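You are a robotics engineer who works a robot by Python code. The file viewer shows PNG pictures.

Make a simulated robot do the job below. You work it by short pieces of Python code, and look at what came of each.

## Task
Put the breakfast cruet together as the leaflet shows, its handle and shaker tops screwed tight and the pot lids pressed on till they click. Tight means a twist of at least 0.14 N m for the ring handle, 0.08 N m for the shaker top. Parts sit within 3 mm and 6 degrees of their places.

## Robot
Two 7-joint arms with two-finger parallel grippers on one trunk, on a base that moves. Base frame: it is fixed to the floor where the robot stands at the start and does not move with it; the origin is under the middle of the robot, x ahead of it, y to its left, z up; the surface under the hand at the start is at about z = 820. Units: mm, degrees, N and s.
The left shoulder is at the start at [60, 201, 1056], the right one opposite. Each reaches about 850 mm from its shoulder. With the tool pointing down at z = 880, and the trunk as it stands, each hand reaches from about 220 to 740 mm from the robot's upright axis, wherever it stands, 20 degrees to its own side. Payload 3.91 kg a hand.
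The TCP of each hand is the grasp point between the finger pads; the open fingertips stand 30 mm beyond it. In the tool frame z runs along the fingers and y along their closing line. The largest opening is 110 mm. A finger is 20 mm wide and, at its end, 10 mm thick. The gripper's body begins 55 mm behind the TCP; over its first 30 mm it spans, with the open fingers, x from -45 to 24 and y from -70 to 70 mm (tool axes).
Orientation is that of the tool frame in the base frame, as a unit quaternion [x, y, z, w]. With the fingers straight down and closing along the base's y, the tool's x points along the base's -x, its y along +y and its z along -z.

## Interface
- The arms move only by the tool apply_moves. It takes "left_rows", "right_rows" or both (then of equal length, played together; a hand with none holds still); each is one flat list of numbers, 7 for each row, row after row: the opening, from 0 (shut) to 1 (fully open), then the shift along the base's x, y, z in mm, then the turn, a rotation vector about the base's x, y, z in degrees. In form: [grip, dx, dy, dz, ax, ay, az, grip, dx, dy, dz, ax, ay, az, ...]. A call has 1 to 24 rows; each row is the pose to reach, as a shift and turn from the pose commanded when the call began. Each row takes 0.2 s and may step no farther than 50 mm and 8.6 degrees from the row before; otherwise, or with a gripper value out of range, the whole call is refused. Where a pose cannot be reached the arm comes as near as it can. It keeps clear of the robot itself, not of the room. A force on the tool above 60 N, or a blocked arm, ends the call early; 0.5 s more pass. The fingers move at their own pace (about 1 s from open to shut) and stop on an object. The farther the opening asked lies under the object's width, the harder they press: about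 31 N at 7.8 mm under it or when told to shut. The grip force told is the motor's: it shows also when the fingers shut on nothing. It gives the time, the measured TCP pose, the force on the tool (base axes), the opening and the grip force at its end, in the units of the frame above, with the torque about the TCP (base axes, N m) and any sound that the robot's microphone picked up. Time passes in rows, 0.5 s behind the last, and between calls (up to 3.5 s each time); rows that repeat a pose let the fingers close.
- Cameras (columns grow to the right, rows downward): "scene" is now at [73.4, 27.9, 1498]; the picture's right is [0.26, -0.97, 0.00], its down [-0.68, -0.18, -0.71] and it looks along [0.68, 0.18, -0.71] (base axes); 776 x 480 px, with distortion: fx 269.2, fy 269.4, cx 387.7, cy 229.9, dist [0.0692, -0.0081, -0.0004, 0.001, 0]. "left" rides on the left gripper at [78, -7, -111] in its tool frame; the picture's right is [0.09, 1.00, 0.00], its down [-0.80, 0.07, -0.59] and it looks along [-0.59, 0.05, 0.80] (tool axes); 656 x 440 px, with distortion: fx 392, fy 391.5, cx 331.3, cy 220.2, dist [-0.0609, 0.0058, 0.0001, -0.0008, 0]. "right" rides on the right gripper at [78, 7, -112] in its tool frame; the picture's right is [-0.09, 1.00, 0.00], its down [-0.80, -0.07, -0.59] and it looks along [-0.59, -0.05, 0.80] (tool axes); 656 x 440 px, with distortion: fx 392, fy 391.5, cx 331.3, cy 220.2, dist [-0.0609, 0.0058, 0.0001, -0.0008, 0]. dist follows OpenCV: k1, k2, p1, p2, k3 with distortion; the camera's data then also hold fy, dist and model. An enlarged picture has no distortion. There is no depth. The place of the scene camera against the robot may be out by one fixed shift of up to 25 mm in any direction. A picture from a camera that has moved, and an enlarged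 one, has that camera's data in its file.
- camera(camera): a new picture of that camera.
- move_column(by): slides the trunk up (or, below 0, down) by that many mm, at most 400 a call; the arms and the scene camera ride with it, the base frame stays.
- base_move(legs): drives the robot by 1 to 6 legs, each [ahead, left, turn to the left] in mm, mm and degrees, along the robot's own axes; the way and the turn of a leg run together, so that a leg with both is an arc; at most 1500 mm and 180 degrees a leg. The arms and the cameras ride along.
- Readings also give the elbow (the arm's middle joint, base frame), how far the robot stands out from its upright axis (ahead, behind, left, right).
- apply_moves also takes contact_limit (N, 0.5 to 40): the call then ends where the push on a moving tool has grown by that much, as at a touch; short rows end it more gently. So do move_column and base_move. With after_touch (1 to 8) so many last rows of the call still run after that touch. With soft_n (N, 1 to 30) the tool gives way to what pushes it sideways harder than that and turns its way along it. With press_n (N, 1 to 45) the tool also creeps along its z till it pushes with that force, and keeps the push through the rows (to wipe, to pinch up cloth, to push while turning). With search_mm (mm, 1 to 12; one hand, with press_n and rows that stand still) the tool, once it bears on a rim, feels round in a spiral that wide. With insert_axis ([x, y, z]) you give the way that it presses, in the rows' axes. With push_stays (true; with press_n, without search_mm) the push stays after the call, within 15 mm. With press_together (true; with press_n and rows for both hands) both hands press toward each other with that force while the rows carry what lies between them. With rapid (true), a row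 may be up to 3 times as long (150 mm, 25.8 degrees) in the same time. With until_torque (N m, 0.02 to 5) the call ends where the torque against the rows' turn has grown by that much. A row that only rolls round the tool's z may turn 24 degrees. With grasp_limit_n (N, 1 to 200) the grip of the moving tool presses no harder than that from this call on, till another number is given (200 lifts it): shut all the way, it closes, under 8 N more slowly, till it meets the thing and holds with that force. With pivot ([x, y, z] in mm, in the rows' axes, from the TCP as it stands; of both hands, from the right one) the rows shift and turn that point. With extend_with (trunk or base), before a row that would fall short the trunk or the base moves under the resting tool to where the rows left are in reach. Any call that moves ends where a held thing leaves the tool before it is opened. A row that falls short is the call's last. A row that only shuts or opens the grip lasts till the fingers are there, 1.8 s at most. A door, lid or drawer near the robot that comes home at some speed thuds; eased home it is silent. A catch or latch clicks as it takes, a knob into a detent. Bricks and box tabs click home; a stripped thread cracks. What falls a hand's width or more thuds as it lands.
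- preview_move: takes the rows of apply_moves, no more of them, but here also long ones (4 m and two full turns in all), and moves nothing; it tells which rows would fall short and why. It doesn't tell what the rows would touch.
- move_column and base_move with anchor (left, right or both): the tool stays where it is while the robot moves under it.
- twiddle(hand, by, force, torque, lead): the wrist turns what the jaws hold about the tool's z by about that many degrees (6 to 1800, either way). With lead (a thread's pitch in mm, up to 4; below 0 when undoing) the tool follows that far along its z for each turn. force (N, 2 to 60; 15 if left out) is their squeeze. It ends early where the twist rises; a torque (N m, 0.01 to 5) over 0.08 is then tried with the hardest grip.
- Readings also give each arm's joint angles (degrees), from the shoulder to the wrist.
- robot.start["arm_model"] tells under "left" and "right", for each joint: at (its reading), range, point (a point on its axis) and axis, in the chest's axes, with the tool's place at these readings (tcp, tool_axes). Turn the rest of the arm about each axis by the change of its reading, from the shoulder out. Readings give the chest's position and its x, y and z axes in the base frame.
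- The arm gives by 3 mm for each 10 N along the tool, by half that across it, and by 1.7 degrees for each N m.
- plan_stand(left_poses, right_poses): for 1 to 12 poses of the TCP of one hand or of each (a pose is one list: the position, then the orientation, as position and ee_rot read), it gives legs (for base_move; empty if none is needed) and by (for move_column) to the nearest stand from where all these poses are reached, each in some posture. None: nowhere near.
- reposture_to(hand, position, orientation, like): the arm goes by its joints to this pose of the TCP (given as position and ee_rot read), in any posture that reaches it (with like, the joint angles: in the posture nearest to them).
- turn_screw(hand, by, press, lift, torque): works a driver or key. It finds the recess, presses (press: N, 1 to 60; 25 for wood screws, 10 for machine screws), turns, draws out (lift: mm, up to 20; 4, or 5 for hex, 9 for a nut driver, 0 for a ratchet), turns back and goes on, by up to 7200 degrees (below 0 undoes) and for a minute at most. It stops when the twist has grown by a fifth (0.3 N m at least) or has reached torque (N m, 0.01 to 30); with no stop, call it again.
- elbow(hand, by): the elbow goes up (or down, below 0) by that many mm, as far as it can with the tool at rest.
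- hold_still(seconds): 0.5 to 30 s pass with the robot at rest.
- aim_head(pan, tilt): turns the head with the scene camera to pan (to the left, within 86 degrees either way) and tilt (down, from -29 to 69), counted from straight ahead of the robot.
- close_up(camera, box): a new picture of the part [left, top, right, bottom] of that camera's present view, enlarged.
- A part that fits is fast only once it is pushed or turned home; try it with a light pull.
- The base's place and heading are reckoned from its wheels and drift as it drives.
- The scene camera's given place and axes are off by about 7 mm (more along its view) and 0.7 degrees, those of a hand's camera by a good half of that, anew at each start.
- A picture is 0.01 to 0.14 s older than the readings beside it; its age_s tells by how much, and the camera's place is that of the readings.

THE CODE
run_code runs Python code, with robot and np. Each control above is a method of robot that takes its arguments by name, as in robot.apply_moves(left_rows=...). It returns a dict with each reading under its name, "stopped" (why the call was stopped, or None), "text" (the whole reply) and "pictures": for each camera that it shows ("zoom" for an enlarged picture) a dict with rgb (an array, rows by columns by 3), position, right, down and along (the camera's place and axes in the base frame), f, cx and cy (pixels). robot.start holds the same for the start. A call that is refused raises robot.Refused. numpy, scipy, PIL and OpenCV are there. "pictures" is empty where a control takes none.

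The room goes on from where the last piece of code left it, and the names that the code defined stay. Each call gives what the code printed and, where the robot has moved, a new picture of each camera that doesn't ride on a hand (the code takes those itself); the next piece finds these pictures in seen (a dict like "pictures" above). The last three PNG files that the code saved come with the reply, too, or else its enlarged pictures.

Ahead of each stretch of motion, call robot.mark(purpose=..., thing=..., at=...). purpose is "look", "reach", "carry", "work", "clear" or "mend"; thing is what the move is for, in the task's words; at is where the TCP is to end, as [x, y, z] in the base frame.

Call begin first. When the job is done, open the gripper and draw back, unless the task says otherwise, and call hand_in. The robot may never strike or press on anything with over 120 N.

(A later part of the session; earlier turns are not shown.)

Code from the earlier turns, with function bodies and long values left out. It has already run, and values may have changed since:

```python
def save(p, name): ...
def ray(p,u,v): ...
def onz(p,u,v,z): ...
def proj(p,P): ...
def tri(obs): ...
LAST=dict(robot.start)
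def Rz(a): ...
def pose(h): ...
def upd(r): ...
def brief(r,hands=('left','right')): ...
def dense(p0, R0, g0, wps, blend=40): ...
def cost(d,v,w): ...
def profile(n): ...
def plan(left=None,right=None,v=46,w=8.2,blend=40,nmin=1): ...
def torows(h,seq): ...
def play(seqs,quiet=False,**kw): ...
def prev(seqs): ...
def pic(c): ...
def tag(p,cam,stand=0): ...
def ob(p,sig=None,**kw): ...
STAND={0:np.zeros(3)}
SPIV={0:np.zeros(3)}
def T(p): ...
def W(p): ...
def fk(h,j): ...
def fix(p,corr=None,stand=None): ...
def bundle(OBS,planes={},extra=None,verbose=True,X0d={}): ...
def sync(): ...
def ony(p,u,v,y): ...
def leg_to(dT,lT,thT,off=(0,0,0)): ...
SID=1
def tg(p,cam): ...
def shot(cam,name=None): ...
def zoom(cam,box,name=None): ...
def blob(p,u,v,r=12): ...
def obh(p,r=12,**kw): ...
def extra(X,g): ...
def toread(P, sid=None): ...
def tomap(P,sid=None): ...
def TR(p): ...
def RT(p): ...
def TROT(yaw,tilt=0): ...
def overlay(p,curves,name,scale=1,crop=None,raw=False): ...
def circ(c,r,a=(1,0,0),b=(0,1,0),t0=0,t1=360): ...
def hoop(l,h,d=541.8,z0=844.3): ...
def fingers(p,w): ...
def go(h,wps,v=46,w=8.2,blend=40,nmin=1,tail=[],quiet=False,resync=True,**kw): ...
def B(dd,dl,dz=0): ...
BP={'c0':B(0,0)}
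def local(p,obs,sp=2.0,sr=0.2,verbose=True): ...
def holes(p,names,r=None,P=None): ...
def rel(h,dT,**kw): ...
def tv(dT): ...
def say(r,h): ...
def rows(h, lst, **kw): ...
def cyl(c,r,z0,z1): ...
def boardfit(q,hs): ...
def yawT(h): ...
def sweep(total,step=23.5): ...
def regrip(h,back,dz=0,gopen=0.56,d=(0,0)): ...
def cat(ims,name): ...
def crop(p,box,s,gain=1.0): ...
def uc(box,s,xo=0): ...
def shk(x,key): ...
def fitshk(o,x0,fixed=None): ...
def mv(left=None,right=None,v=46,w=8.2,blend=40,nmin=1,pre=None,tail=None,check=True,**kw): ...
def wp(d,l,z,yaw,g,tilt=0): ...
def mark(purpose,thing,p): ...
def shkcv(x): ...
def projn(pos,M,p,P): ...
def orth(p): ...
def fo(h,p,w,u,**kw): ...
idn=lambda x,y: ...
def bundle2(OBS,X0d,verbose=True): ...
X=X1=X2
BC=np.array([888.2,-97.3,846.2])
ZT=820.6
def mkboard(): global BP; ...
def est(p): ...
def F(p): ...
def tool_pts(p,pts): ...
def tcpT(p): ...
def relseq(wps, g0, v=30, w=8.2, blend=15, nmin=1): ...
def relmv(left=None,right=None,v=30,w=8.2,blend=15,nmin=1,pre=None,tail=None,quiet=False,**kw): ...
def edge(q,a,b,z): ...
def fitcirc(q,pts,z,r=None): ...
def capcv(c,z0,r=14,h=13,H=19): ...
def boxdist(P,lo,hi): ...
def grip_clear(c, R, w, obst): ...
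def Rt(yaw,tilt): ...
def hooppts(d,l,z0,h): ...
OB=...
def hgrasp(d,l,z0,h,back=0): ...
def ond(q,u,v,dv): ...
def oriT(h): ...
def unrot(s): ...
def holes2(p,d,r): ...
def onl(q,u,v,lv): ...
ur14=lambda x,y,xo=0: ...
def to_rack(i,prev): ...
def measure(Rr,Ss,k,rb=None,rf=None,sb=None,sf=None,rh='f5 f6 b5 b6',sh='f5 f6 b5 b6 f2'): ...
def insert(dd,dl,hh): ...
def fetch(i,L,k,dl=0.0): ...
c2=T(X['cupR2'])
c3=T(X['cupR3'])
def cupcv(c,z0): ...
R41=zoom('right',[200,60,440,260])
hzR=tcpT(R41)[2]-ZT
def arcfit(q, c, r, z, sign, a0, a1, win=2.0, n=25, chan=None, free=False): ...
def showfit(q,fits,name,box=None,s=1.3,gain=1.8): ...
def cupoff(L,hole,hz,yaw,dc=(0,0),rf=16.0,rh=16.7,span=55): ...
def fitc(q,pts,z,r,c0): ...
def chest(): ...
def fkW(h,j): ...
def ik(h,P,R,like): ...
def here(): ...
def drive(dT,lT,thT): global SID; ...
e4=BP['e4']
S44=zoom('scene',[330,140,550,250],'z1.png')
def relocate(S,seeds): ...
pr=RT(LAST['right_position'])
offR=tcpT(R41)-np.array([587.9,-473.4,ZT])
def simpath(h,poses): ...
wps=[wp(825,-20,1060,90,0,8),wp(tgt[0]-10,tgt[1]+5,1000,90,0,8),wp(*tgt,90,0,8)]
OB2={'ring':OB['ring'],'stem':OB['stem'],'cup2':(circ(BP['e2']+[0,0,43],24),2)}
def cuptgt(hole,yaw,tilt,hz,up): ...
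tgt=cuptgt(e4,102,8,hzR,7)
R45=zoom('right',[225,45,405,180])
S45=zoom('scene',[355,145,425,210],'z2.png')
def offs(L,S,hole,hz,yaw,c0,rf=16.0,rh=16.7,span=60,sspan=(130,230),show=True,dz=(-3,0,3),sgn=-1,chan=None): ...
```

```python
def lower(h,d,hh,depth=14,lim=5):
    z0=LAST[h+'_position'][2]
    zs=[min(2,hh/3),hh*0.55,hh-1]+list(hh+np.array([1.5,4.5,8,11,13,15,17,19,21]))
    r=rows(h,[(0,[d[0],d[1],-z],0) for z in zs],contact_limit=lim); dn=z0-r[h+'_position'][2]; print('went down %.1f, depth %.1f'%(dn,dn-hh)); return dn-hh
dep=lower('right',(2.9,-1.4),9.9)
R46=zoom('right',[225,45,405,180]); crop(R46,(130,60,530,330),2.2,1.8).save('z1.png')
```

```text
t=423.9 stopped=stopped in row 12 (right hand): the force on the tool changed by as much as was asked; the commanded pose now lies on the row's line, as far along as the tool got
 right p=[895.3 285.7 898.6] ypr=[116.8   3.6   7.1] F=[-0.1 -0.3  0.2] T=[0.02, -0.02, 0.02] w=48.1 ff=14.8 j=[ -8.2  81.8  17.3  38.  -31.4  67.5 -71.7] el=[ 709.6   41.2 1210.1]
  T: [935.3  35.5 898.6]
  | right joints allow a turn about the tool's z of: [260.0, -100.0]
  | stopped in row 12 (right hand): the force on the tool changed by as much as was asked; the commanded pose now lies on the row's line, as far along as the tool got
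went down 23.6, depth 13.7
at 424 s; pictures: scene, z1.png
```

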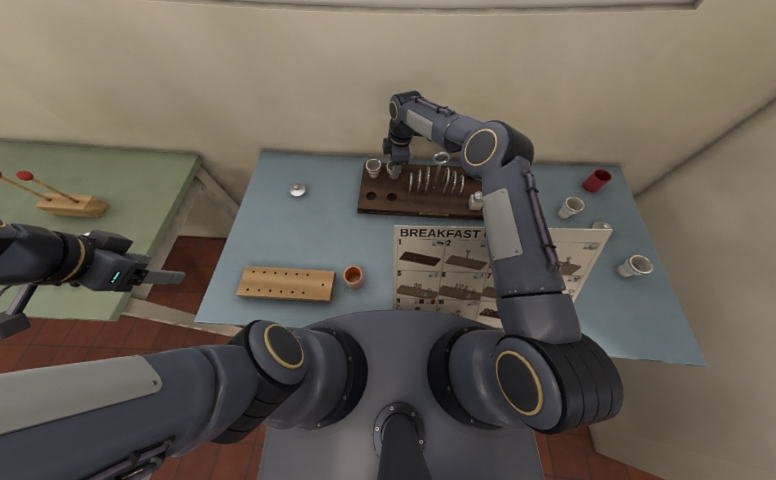

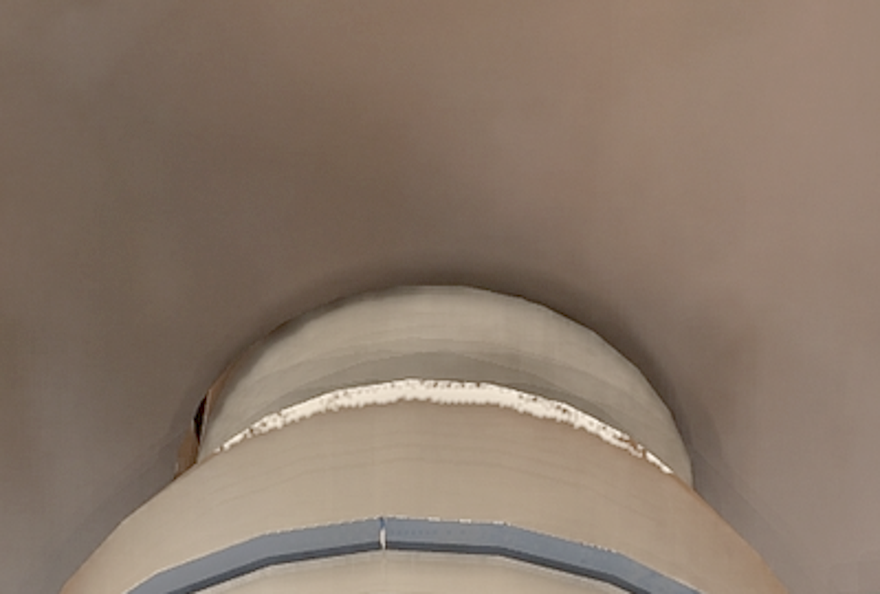

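```python
pr=RT(LAST['right_position'])
mark('clear','egg cup',[pr[0],pr[1],990])
def over_cup(c,yaw): 
    u=Rt(yaw,8).apply([0,0,1]); return np.array([c[0],c[1],872])-u*68
hv=over_cup(c3,20)
mark('reach','egg cup',[c3[0],c3[1],887])
r=mv(right=[wp(pr[0]-3,pr[1]-3,1000,100,0.6,8),wp(825,-30,1060,85,0.65,8),wp(815,-330,1055,45,0.65,8),wp(hv[0]-6,hv[1]-2,1000,20,0.65,8),wp(*hv,20,0.65,8)],pre=dict(right=0.58),blend=55)
R47=zoom('right',[200,20,440,220]); print(tcpT(R47))
def fitcup(Rp,c):
    q=F(Rp); f=arcfit(q,c,24.7,877.6,-1,0,350,win=4,n=36); print('rim',f[:2])
    showfit(q,[(f[0],24.7,877.6),(f[0],16,ZT)],'z1.png',None,1.2,1.2); return f[0]
cc=fitcup(R47,c3)
```

```text
t=429.4 stopped=None
 right p=[ 926.6 -263.2  939.4] ypr=[35.9 -6.3  4.8] F=[1.  0.6 0.8] T=[0.0, 0.02, -0.01] w=71.9 ff=0.1 j=[ 37.2  43.2  -1.7  72.4 -10.4  47.7 -49.6] el=[ 656.8 -238.8 1330.6]
  T: [ 820.8 -502.2  939.4]
  | right joints allow a turn about the tool's z of: [260.0, -140.0]
  elbowT [ 567.  -407.5 1330.6] yawT 20.6
[ 821.1 -502.2  939.7]
rim (array([ 831.2, -498. ]), 0.18)
at 429 s; pictures: scene, z1.png
```

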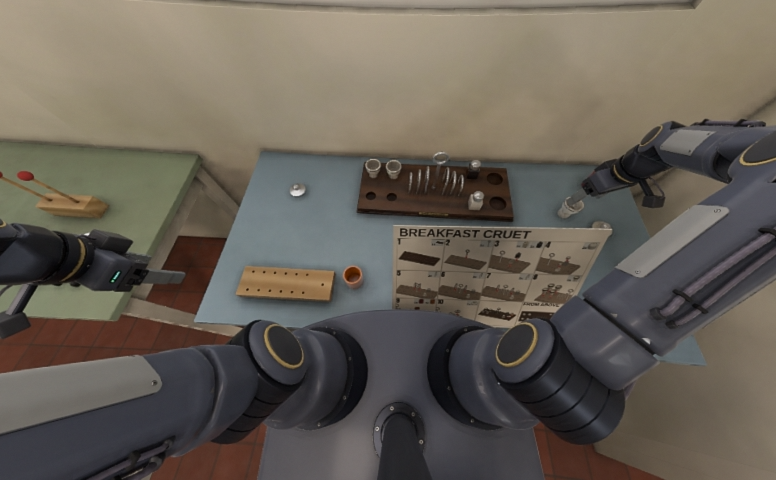

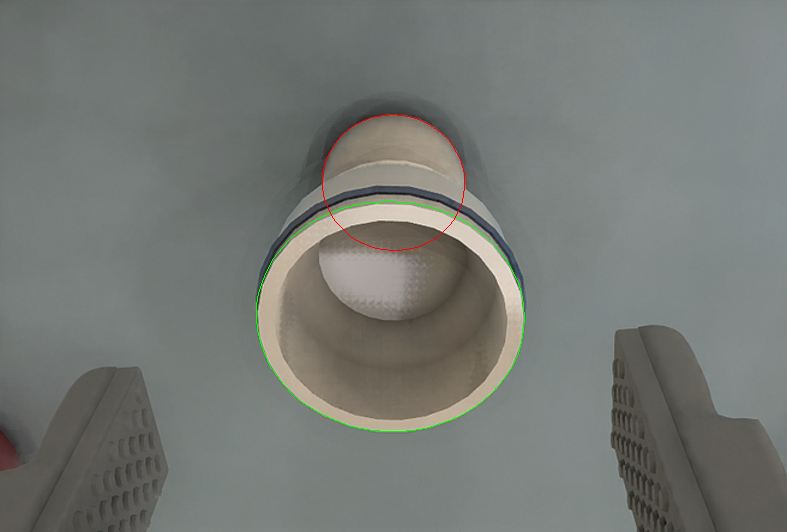

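```python
def cup_fetch(Rp,cc,ypick,hole,yaw,via):
    global hzR
    u=Rt(ypick,8).apply([0,0,1]); dr=np.array([cc[0],cc[1],872])-u*15-tcpT(Rp)
    r=relmv(right=[(dr-u*33,0,0.62),(dr,0,0.58)],v=24,tail=dict(right=0),quiet=True); print('width',r['right_width'],r['right_finger_force'],r['right_contact_force'],r['stopped'])
    assert 45<r['right_width']<51
    Rg=zoom('right',[200,60,440,260]); tg_=tcpT(Rg); hzR=tg_[2]-ZT; pr=RT(LAST['right_position'])
    mark('carry','egg cup',[hole[0],hole[1],899])
    tgt=cuptgt(hole,yaw,8,hzR,7)
    r=mv(right=[wp(pr[0],pr[1],975,ypick,0,8)]+via+[wp(tgt[0]-8,tgt[1]-4,990,yaw,0,8),wp(*tgt,yaw,0,8)],blend=55)
    Rh=zoom('right',[225,45,405,180]); uv=proj(F(shot('scene')),W(hole))[0]; Sh=zoom('scene',[uv[0]-32,uv[1]-35,uv[0]+32,uv[1]+18],'z2.png'); print(tcpT(Rh))
    c0=tcpT(Rh)[:2]+Rt(yaw,8).apply([0,0,15])[:2]
    offs(Rh,Sh,hole,hzR,yaw,c0); return Rh,Sh
Rh,Sh=cup_fetch(R47,cc,20.6,BP['e1'],80,[wp(805,-330,1060,45,0,8),wp(805,0,1060,72,0,8)])
```

```text
width 45.4 13.5 [-0.8, 0.5, -0.5] None
t=436.5 stopped=None
 right p=[787.8 330.7 918.6] ypr=[95.2  0.4  8.1] F=[ 0.3 -0.1 -0.6] T=[-0.01, -0.03, 0.0] w=45.3 ff=14.0 j=[-18.5  71.   11.7  64.4 -30.3  51.7 -32.9] el=[ 676.8   57.9 1282.7]
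  T: [843.5 107.3 918.6]
  | right joints allow a turn about the tool's z of: [240.0, -150.0]
  elbowT [ 664.5 -126.6 1282.7] yawT 79.9
[842.9 107.2 919.8]
hole hand (array([845.5, 104.8]), 0.04) scene (array([843.5, 105.7]), 0.08) map [843.3 105.7]
z 4.8 hand shift [ 0.9 -6.7] 0.06 scene shift [-1.2 -5. ] 0.08
z 7.8 hand shift [ 1.4 -5.3] 0.01 scene shift [ 0.8 -4.5] 0.09
z 10.8 hand shift [ 1.9 -4. ] 0.05 scene shift [ 2.8 -4.1] 0.11
at 437 s; pictures: scene, z2.png, z1.png
```

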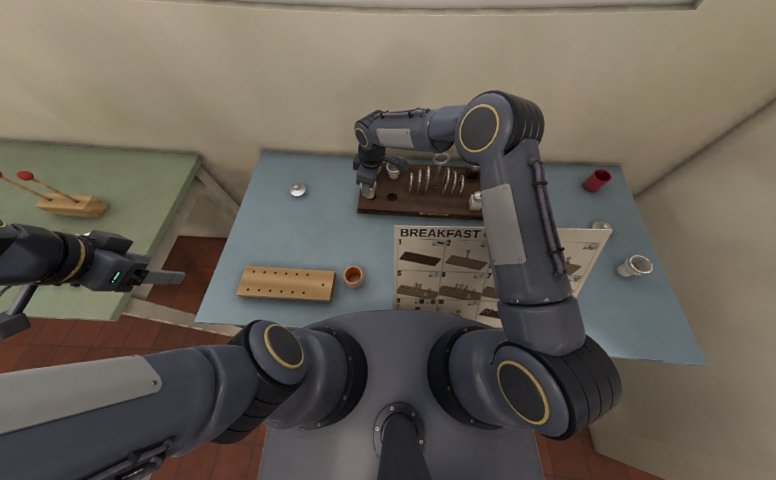

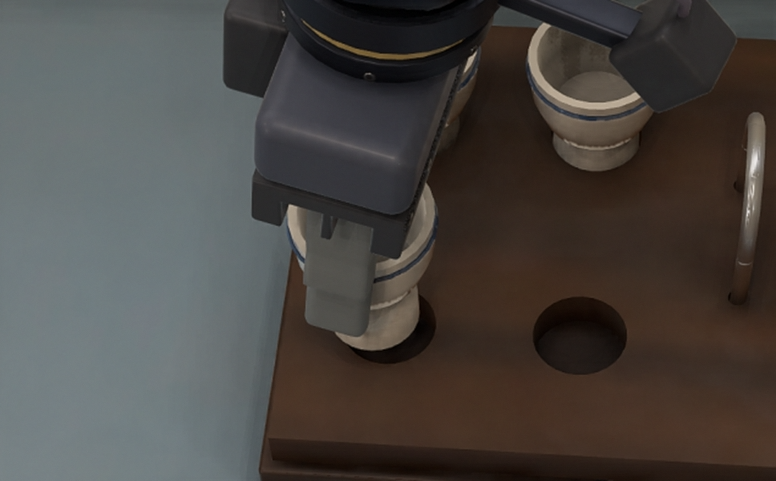

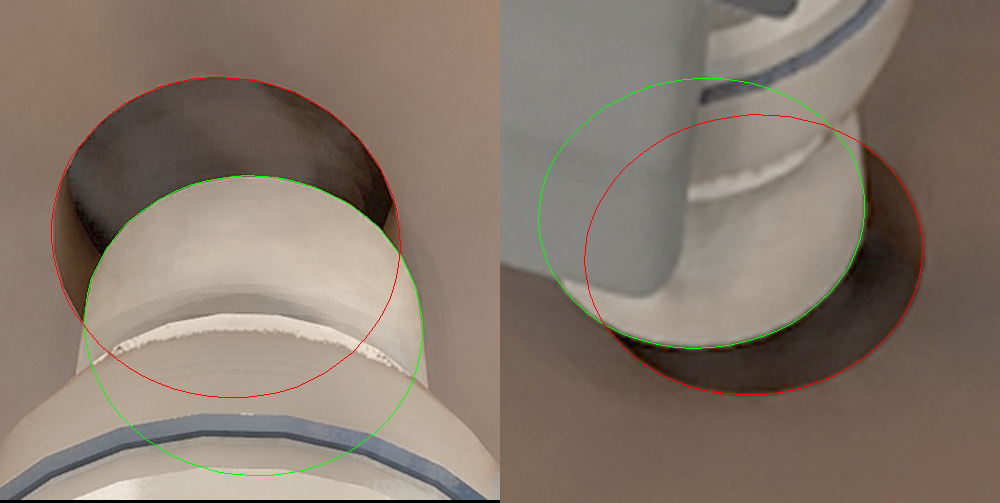

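```python
dep=lower('right',(1.6,-4.0),9.3)
R46=zoom('right',[225,45,405,220]); crop(R46,(130,40,530,444),1.6,1.8).save('z1.png')
```

```text
t=439.1 stopped=stopped in row 11 (right hand): the force on the tool changed by as much as was asked; the commanded pose now lies on the row's line, as far along as the tool got
 right p=[791.  325.1 898.8] ypr=[95.1  0.5  8.1] F=[-0.2 -0.3 -0.9] T=[0.01, -0.02, -0.02] w=44.9 ff=14.9 j=[-17.2  72.9  11.2  64.2 -30.6  49.7 -33.6] el=[ 679.1   58.1 1274.6]
  T: [845.1 101.  898.8]
  | right joints allow a turn about the tool's z of: [250.0, -150.0]
  | stopped in row 11 (right hand): the force on the tool changed by as much as was asked; the commanded pose now lies on the row's line, as far along as the tool got
went down 19.8, depth 10.5
at 439 s; pictures: scene, z1.png
```

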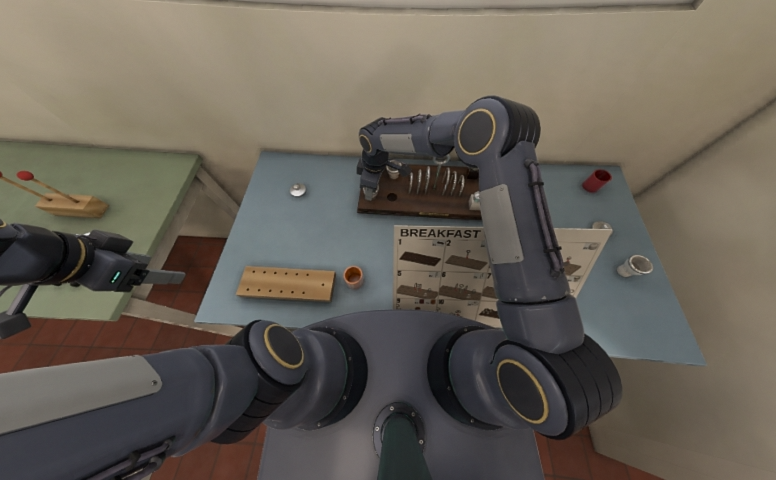

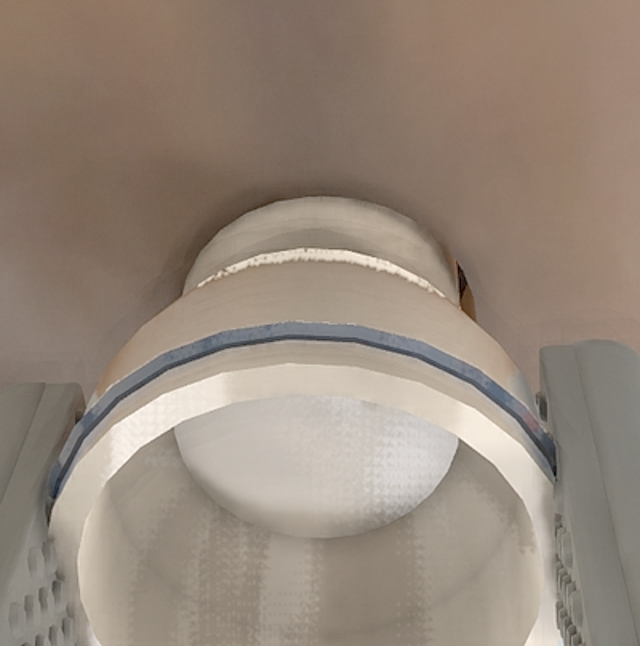

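```python
pr=RT(LAST['right_position'])
hv=over_cup(c2,0)
mark('clear','egg cup',[pr[0],pr[1],990])
mark('reach','egg cup',[c2[0],c2[1],887])
r=mv(right=[wp(pr[0]-2,pr[1]-6,1000,80,0.6,8),wp(810,-30,1060,68,0.65,8),wp(805,-400,1060,30,0.65,8),wp(hv[0]+5,hv[1]+5,1010,0,0.65,8),wp(*hv,0,0.65,8)],pre=dict(right=0.57),blend=60)
R48=zoom('right',[200,20,440,220]); print(tcpT(R48))
cc=fitcup(R48,c2)
S48=zoom('scene',[355,150,415,210]); qs=F(S48)
showfit(qs,[(BP[n],24.7,BC[2]-14+57) for n in('e1','e2','e4')],'z2.png',(100,0,700,481),1.3,1.2)
```

```text
t=444.6 stopped=None
 right p=[ 782.8 -420.3  942.3] ypr=[15.6 -7.8  2.1] F=[ 0.  -0.2 -0.1] T=[-0.01, 0.02, 0.03] w=71.7 ff=0.1 j=[ 56.5  31.8  -8.   86.2   3.1  40.1 -61.5] el=[ 583.1 -290.2 1364.9]
  T: [ 640.6 -615.8  942.3]
  | right joints allow a turn about the tool's z of: [270.0, -150.0]
  elbowT [ 482.3 -437.7 1364.9] yawT 0.3
[ 640.6 -614.9  941.5]
rim (array([ 655.4, -611.5]), 0.1)
at 445 s; pictures: scene, z1.png, z2.png
```

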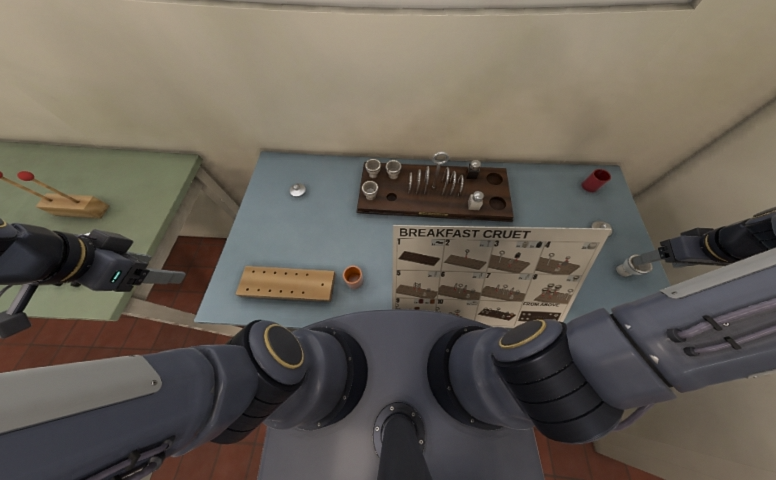

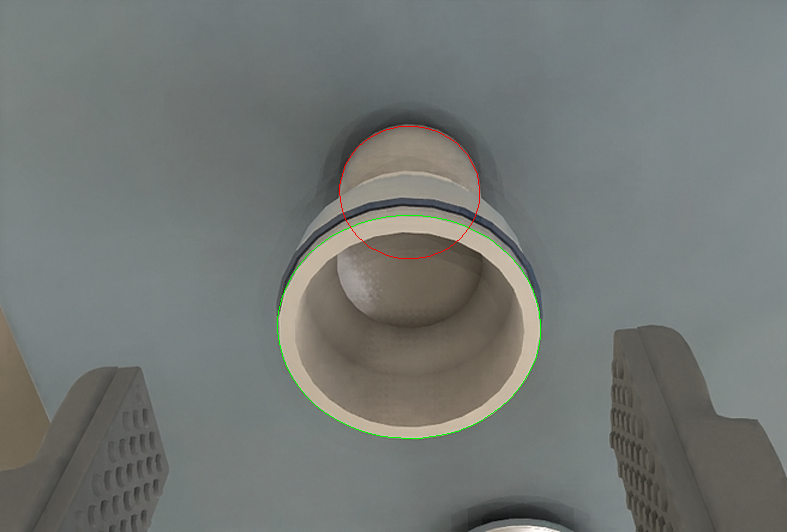

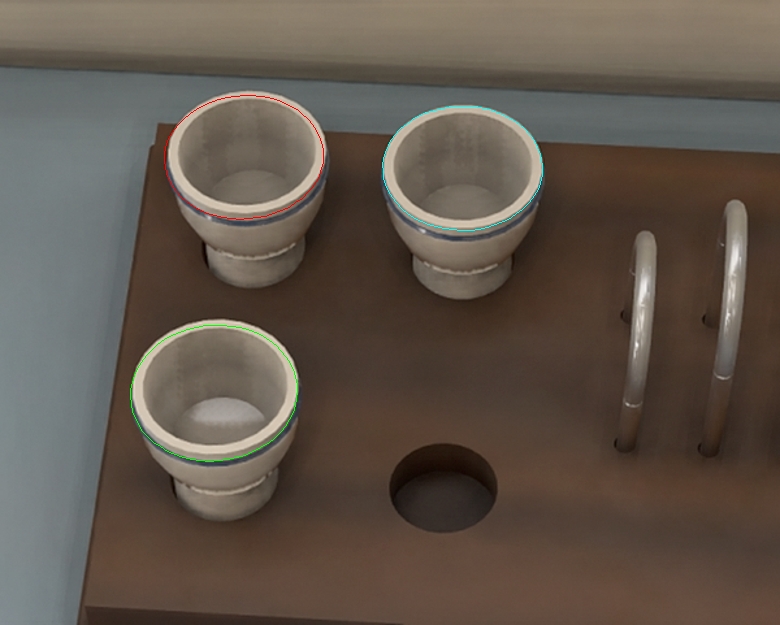

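```python
Rh,Sh=cup_fetch(R48,cc,0.3,BP['e3'],78,[wp(790,-470,1055,22,0,8),wp(808,-60,1060,68,0,8)])
```

```text
width 45.0 14.7 [0.2, -0.1, 0.4] None
Traceback (most recent call last):
  File "code133", line 2, in <module>
    Rh,Sh=cup_fetch(R48,cc,0.3,BP['e3'],78,[wp(790,-470,1055,22,0,8),wp(808,-60,1060,68,0,8)])
          ~~~~~~~~~^^^^^^^^^^^^^^^^^^^^^^^^^^^^^^^^^^^^^^^^^^^^^^^^^^^^^^^^^^^^^^^^^^^^^^^^^^^
  File "code130", line 6, in cup_fetch
    assert 45<r['right_width']<51
           ^^^^^^^^^^^^^^^^^^^^^^
AssertionError
at 448 s; pictures: scene
```

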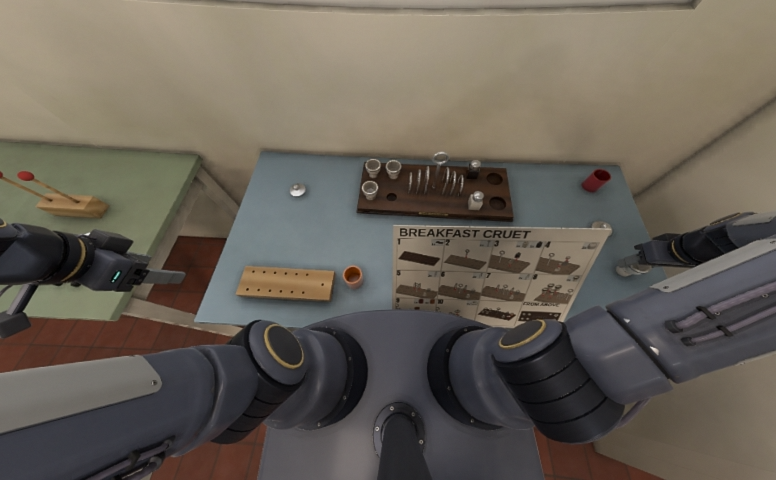

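```python
Rg=zoom('right',[200,60,440,260],'z1.png'); print(tcpT(Rg),LAST['right_width'],LAST['right_finger_force'])
```

```text
[ 655.6 -610.4  886.2] 45.0 14.7
at 448 s; pictures: z1.png
```

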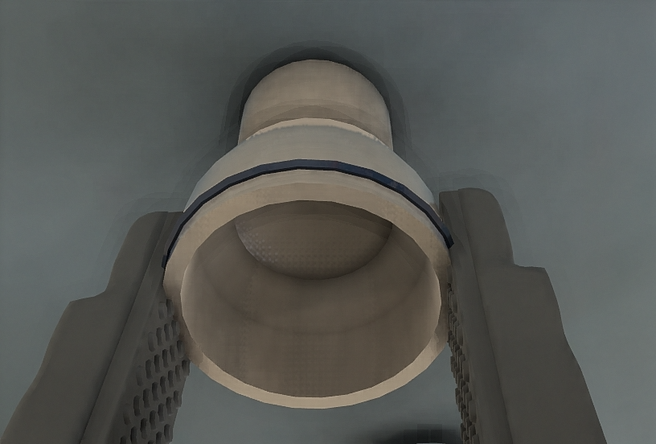

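```python
hzR=tcpT(Rg)[2]-ZT; pr=RT(LAST['right_position']); hole=BP['e3']; yaw=78
mark('carry','egg cup',[hole[0],hole[1],899])
tgt=cuptgt(hole,yaw,8,hzR,7)+[1.5,-3,0]
r=mv(right=[wp(pr[0],pr[1],975,0.3,0,8),wp(790,-470,1055,22,0,8),wp(808,-60,1060,68,0,8),wp(tgt[0]-8,tgt[1]-4,990,yaw,0,8),wp(*tgt,yaw,0,8)],blend=55)
Rh=zoom('right',[225,45,405,180]); uv=proj(F(shot('scene')),W(hole))[0]; Sh=zoom('scene',[uv[0]-32,uv[1]-35,uv[0]+32,uv[1]+18],'z2.png'); print(tcpT(Rh))
offs(Rh,Sh,hole,hzR,yaw,tcpT(Rh)[:2]+Rt(yaw,8).apply([0,0,15])[:2])
```

```text
t=453.3 stopped=None
 right p=[807.4 259.5 918.9] ypr=[93.4  0.2  8.3] F=[-0.3 -0.1 -1. ] T=[0.01, -0.01, 0.01] w=45.0 ff=14.9 j=[-13.   63.9   8.   75.  -28.   45.9 -36.8] el=[ 681.1   15.9 1311.2]
  T: [843.6  33.4 918.9]
  | right joints allow a turn about the tool's z of: [260.0, -150.0]
  elbowT [ 657.6 -168.2 1311.2] yawT 78.1
[843.4  33.3 919.7]
hole hand (array([845.9,  36.6]), 0.19) scene (array([843.1,  37.6]), 0.06) map [843.3  37.7]
z 4.9 hand shift [1.1 2. ] 0.03 scene shift [-0.1  3. ] 0.06
z 7.9 hand shift [1.6 3.2] 0.06 scene shift [1.9 3. ] 0.06
z 10.9 hand shift [2.2 4.5] 0.06 scene shift [3.9 3.2] 0.07
at 453 s; pictures: scene, z2.png, z1.png
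```

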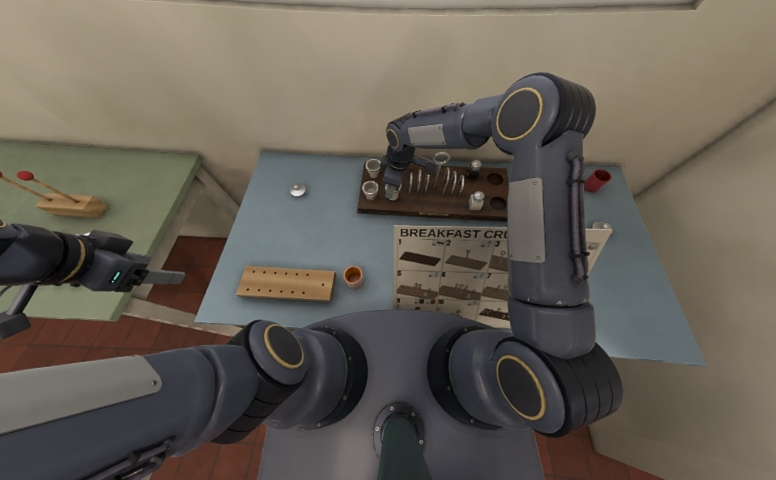

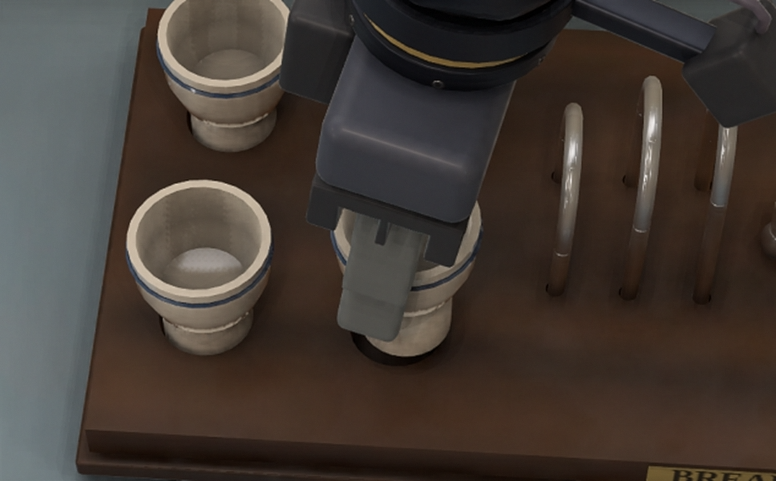

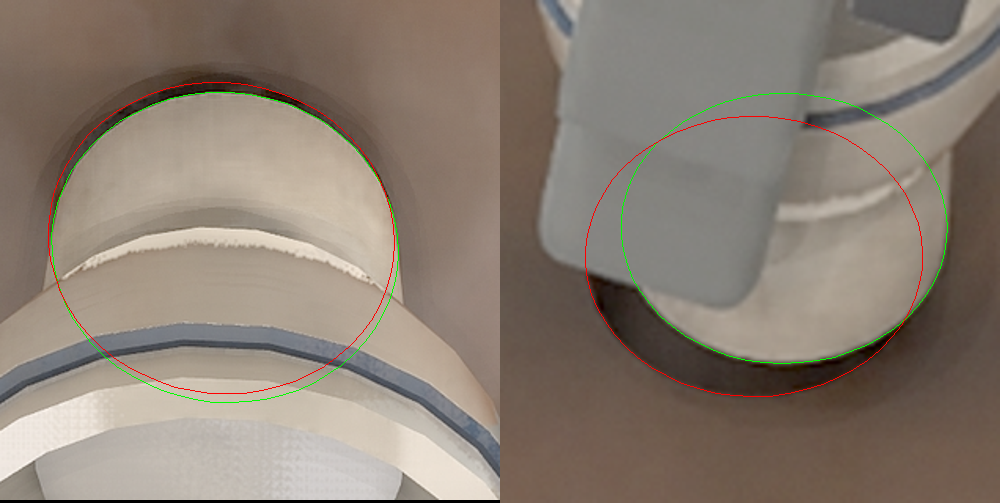

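```python
dep=lower('right',(1.6,2.9),7.6)
R46=zoom('right',[225,45,405,220]); crop(R46,(130,40,530,444),1.6,1.8).save('z1.png')
```

```text
t=455.9 stopped=stopped in row 11 (right hand): the force on the tool changed by as much as was asked; the commanded pose now lies on the row's line, as far along as the tool got
 right p=[807.  262.8 898.1] ypr=[93.4  0.2  8.3] F=[0.6 0.8 0.1] T=[0.05, 0.01, -0.02] w=45.0 ff=14.5 j=[-12.8  66.5   7.5  73.9 -28.4  44.2 -36.7] el=[ 688.8   18.4 1299.8]
  T: [844.1  36.7 898.1]
  | right joints allow a turn about the tool's z of: [260.0, -150.0]
  | stopped in row 11 (right hand): the force on the tool changed by as much as was asked; the commanded pose now lies on the row's line, as far along as the tool got
went down 20.8, depth 13.2
at 456 s; pictures: scene, z1.png
```

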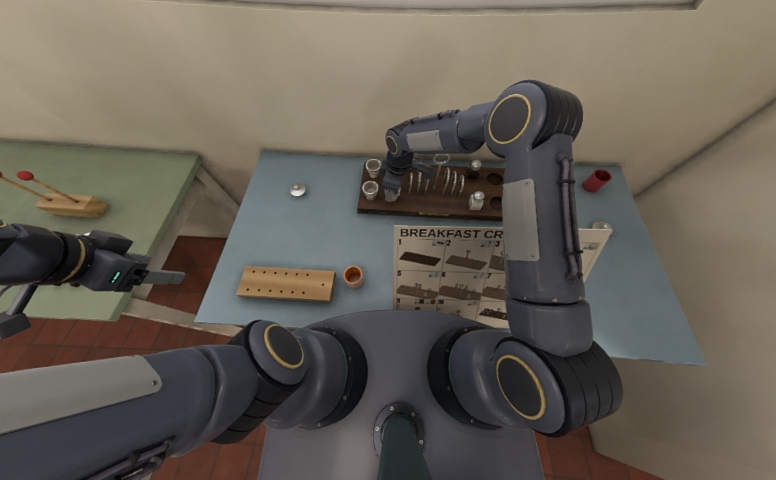

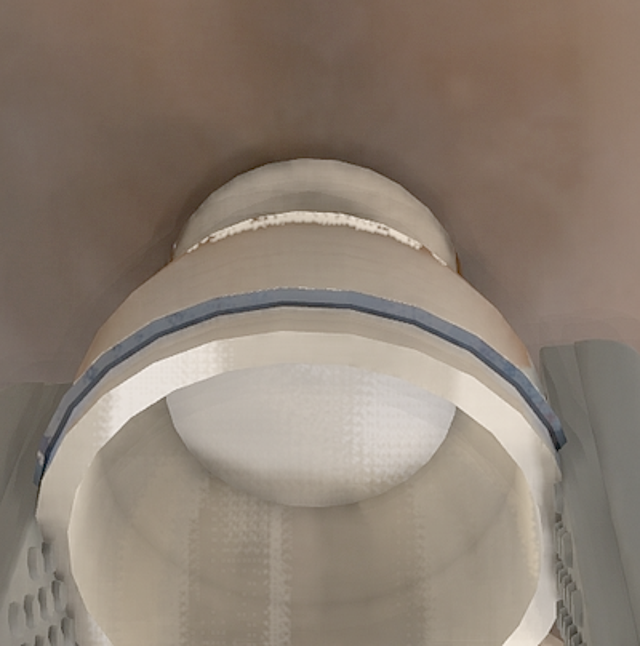

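```python
pr=RT(LAST['right_position']); pR=T(X['potR']); pO=T(X['potO'])
mark('clear','egg cup',[pr[0],pr[1],990])
mark('reach','red and orange pots',[pR[0],pR[1],877])
r=mv(right=[wp(pr[0]-2,pr[1]-6,1000,78,0.6,8),wp(822,-60,1070,55,0.68,8),wp(905,-290,1060,-2,0.68,12)],pre=dict(right=0.57),blend=50)
S49=zoom('scene',[355,150,415,210]); qs=F(S49)
showfit(qs,[(BP[n],24.7,BC[2]-14+57) for n in('e1','e2','e3','e4')],'z2.png',(100,0,700,481),1.3,1.2)
r=drive(291,-215,-4)
S50=zoom('scene',[240,140,460,245],'z1.png')
```

```text
t=460.4 stopped=None
 right p=[ 953.8  -36.2 1062.9] ypr=[ 13.5 -11.5   3.1] F=[ 0.7 -0.4 -0.8] T=[-0.01, 0.01, 0.0] w=75.2 ff=0.1 j=[  1.8  37.9 -11.1  74.6 -14.3  52.9   1.9] el=[ 634.2 -121.4 1396.8]
  T: [ 906.9 -290.4 1062.9]
  | right joints allow a turn about the tool's z of: [210.0, -190.0]
  elbowT [ 576.1 -288.3 1396.8] yawT -1.8
leg [4.588142844048659, -201.1348265443106, -8.309271282707048]
t=462.3 stopped=None
 left p=[ 489.8  359.  1103.4] ypr=[-15.2 -14.3  -3.9] F=[-1.3 -0.1  0.6] T=[0.01, -0.01, 0.01] w=71.4 ff=0.1 j=[ 36.3 -11.9 -17.4 119.4  -0.6  53.2 -81.5] el=[ 292.1  155.7 1470.2]
 right p=[ 984.1 -326.8 1061.6] ypr=[  4.2 -12.    1.2] F=[-0.5  0.8  0.7] T=[-0.01, 0.01, 0.02] w=75.2 ff=0.1 j=[  1.9  37.9 -11.1  74.7 -14.3  52.9   1.8] el=[ 659.2 -363.2 1395.9]
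None (array([ 295. , -207.9]), np.float64(-4.190728717292954))
at 462 s; pictures: scene, z2.png, z1.png
```

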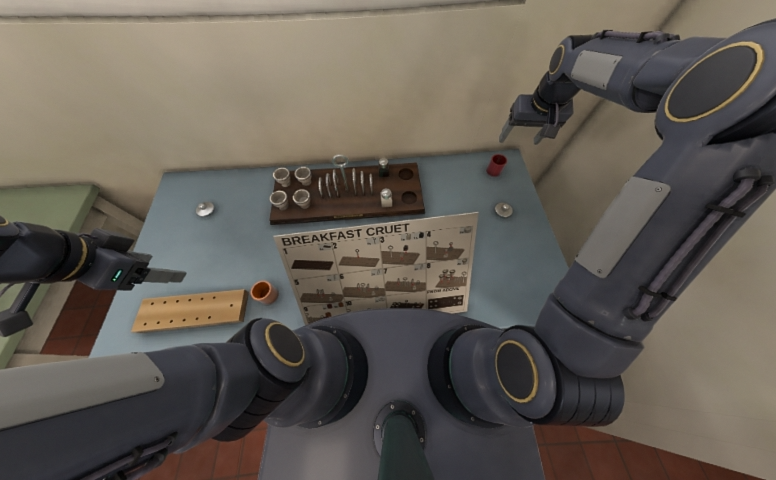

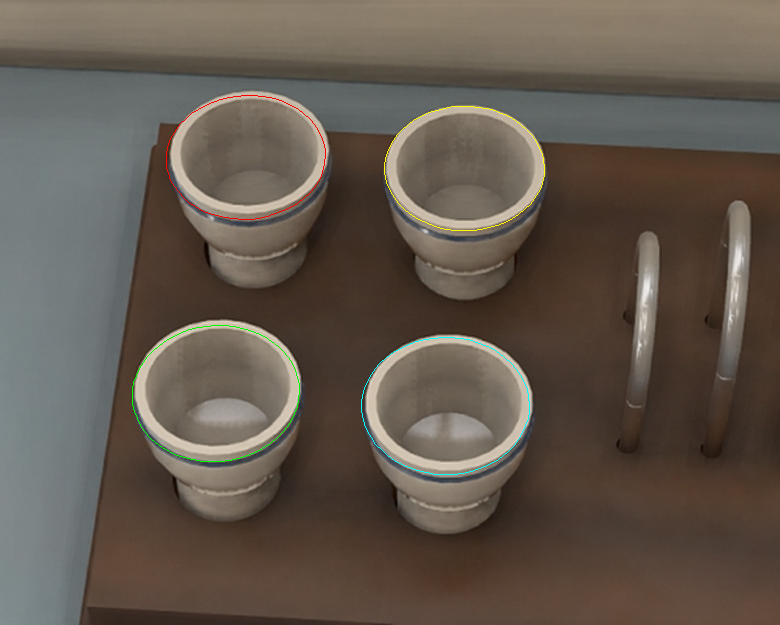

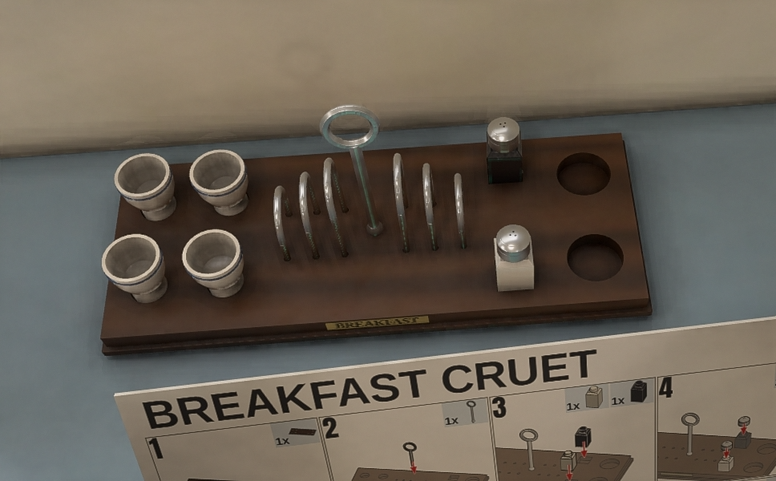

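```python
def relocate2(S,seeds,corners):
    for it in range(2):
        q=F(S); A=[];Bq=[]
        for n,uv in seeds.items():
            c=T(onz(q,*uv,BC[2])); f=arcfit(q,c,25.5,BC[2],1,0,345,win=2.5,n=36); A.append(W([*f[0],0])[:2]); Bq.append(W(BP[n])[:2])
        for n,uv in corners.items(): A.append(onz(q,*uv,BC[2])[:2]); Bq.append(X[n][:2])
        A=np.array(A);Bq=np.array(Bq); a=A-A.mean(0); b=Bq-Bq.mean(0); th=np.degrees(np.arctan2((a[:,0]*b[:,1]-a[:,1]*b[:,0]).sum(),(a*b).sum()))
        Z=Rz(th).as_matrix()[:2,:2]; res=(a@Z.T-b); pv=SPIV[SID][:2]+STAND[SID][:2]; new=Z@(pv-A.mean(0))+Bq.mean(0)
        STAND[SID]=np.array([*(new-SPIV[SID][:2]),STAND[SID][2]+th]); print('turn %.2f'%th,'shift',Bq.mean(0)-A.mean(0),'res',np.abs(res).max().round(2))
    print(STAND[SID],here())
relocate2(S50,dict(pF=(595,257),pB=(583,174)),dict(bFL=(101.5,338.5),bBR=(621,133)))
def over_pot(c,yaw,tilt,back): return np.array([c[0],c[1],861])-Rt(yaw,tilt).apply([0,0,1])*(15+back)
hl=over_pot(pO,-30,15,62); hr_=over_pot(pR,-10,12,62)
simpath('left',[(TR(hl),TROT(-30,15)),(TR(over_pot(pO,-30,15,0)),TROT(-30,15))])
simpath('right',[(TR(hr_),TROT(-10,12)),(TR(over_pot(pR,-10,12,0)),TROT(-10,12))])
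r=mv(left=[wp(hl[0]-8,hl[1]+8,1000,-30,0.68,15),wp(*hl,-30,0.68,15)],right=[wp(hr_[0]-10,hr_[1],1000,-10,0.68,12),wp(*hr_,-10,0.68,12)])
L51=zoom('left',[215,20,455,220],'z1.png'); R51=zoom('right',[200,20,440,220],'z2.png'); print(tcpT(L51),tcpT(R51))
```

```text
turn 0.30 shift [-4.3  6.4] res 0.52
turn 0.00 shift [0. 0.] res 0.52
[-6.  -1.9  0.2] (array([ 292.5, -203.8]), np.float64(-3.8840368736750364))
[ 61.   13.4   7.3 141.2  13.    7.1 -94.9] err 0.0 elbow [ 418.2  166.1 1433.3] wrist [ 503.9  160.6 1133.4]
[ 61.9  30.    9.5 138.4  11.9  -6.8 -94.6] err 0.0 elbow [ 464.3  226.  1372. ] wrist [ 517.8  152.6 1073.5]
[  9.6  60.   -9.   55.3 -12.9  48.7  -2.2] err 0.0 elbow [ 617.5 -534.2 1289.4] wrist [ 883.8 -590.2 1136.8]
[ 12.   68.8  -8.6  48.5 -12.7  46.4  -2.9] err 0.0 elbow [ 637.1 -535.3 1239.7] wrist [ 896.5 -592.4 1076.2]
t=464.7 stopped=None
 left p=[501.7 275.6 933.7] ypr=[-15.2 -14.6  -3.9] F=[-0.5 -0.5  0.6] T=[0.0, 0.0, -0.01] w=74.4 ff=0.0 j=[  46.8   13.1   -8.6  141.4   39.2    8.7 -120.7] el=[ 385.3  265.1 1437.7]
  T: [548.8 135.  933.7]
  | left joints allow a turn about the tool's z of: [160.0, -330.0]
  | right joints allow a turn about the tool's z of: [200.0, -190.0]
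  elbowT [ 433.6  155.  1437.7] yawT -30.2
t=464.7 stopped=None
 right p=[1056.4 -335.6  939.3] ypr=[  5.2 -11.8   1. ] F=[0.2 0.3 0.3] T=[-0.01, 0.01, -0.02] w=75.2 ff=0.1 j=[  9.4  59.5  -9.4  55.6 -12.4  49.   -2.7] el=[ 738.8 -355.7 1292.6]
  T: [ 926.6 -598.8  939.3]
  | left joints allow a turn about the tool's z of: [160.0, -330.0]
  | right joints allow a turn about the tool's z of: [200.0, -190.0]
  elbowT [ 614.6 -536.1 1292.6] yawT -9.8
[548.8 134.8 934.7] [ 927.  -598.4  939.6]
at 465 s; pictures: scene, z1.png, z2.png
```

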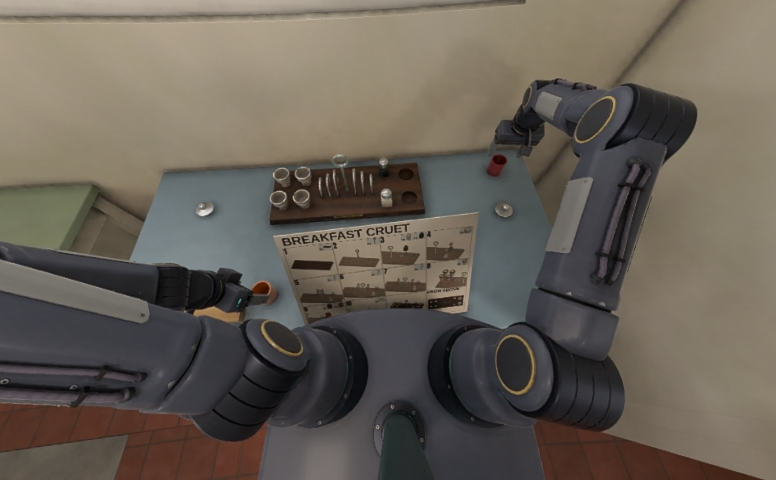

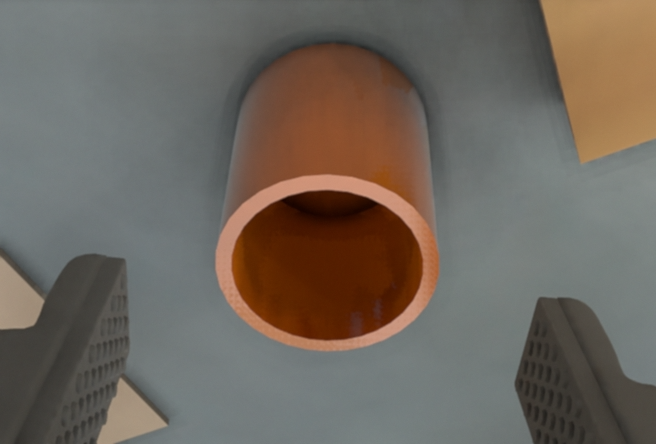

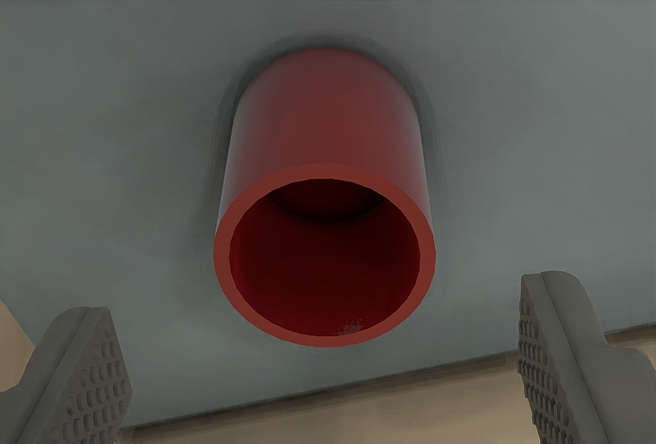

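```python
import inspect
qL=F(L51); qR=F(R51)
print(L51['rgb'].shape)
ptsL=[(216,262),(439,262),(327,174),(327,351)]; ptsR=[(214,256),(436,255),(325,163),(325,347)]
for z in (872,875,878):
    print(z,fitcirc(qL,ptsL,z),fitcirc(qR,ptsR,z))
cL=fitcirc(qL,ptsL,875)[0]; cR=fitcirc(qR,ptsR,875)[0]
showfit(qL,[(cL,cL[2],875),(cL,cL[2],ZT)],'a.png',s=1.3)
showfit(qR,[(cR,cR[2],875),(cR,cR[2],ZT)],'b.png',s=1.3)
S=shot('scene','c.png')
```

```text
(444, 656, 3)
872 (array([569.3, 123.5,  25.3]), np.float64(0.15)) (array([ 944.3, -601.5,   25.4]), np.float64(0.05))
875 (array([567. , 124.6,  24.8]), np.float64(0.15)) (array([ 942.2, -600.9,   24.9]), np.float64(0.04))
878 (array([564.8, 125.7,  24.3]), np.float64(0.15)) (array([ 940. , -600.2,   24.4]), np.float64(0.04))
at 465 s; pictures: a.png, b.png, c.png
```

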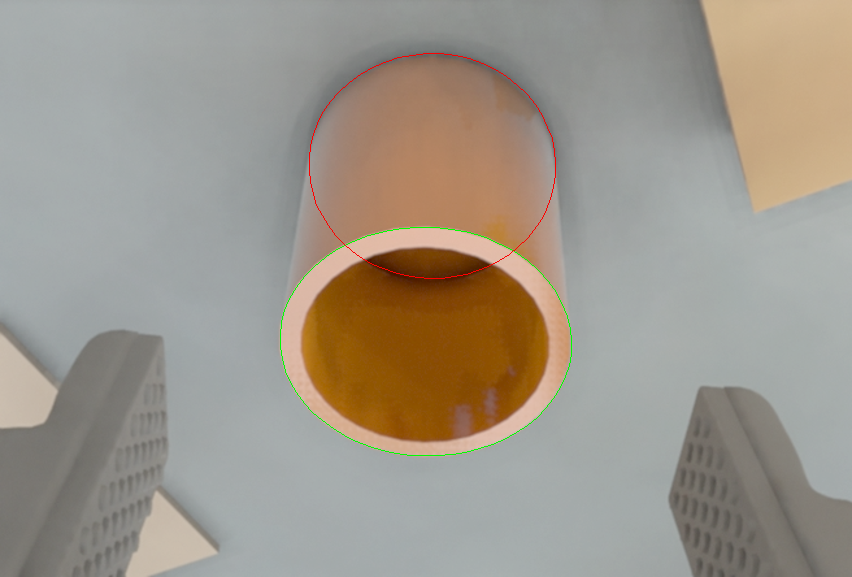

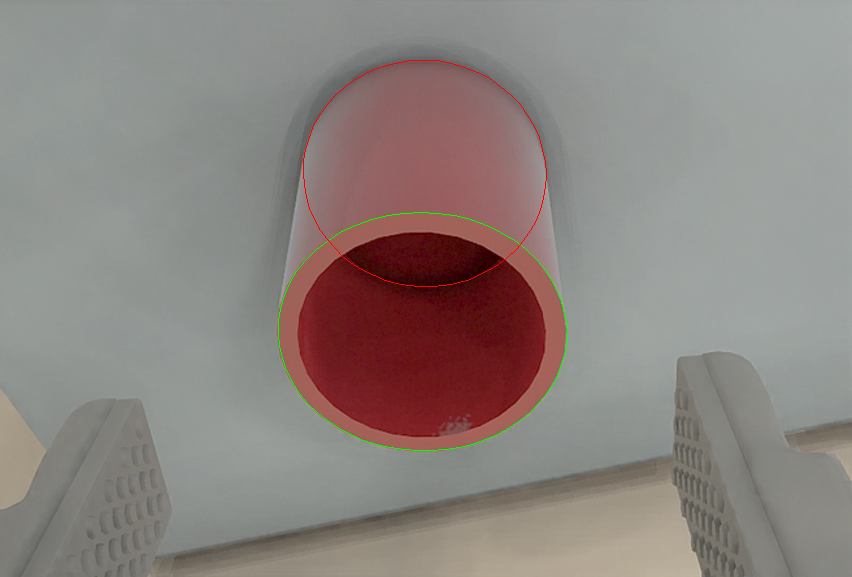

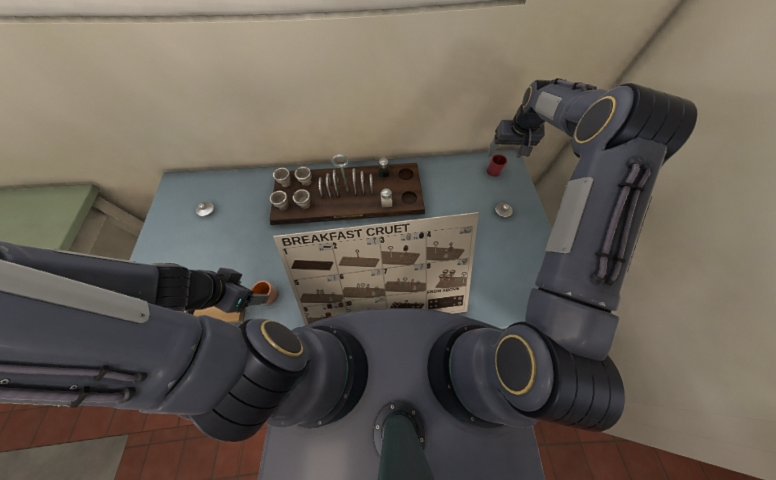

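```python
pO=np.array([567.0,124.6,875]); pR=np.array([942.2,-600.9,875])
for tilt in (15,10,5,0):
    print('tilt',tilt)
    P=over_pot(pO,-30,tilt,0)
    simpath('left',[(TR(P),TROT(-30,tilt))])
```

```text
tilt 15
[  66.1   30.2   14.7  138.5   31.    -7.7 -114. ] err 0.0 elbow [ 453.3  234.1 1367.8] wrist [ 517.7  152.9 1073.5]
tilt 10
[  49.3   29.3    1.1  137.8   39.4   -6.2 -115.7] err 0.0 elbow [ 490.1  204.  1380.6] wrist [ 533.9  143.6 1077.7]
tilt 5
[  30.4   30.7  -15.3  136.7   46.8   -3.  -116.1] err 0.0 elbow [ 528.   163.7 1389.9] wrist [ 550.4  134.1 1080.2]
tilt 0
[  12.3   34.9  -31.5  135.3   46.2    2.1 -108.8] err 0.0 elbow [ 564.8  113.1 1392.7] wrist [ 567.   124.5 1081. ]
at 465 s; pictures: none, as the robot has not moved
```

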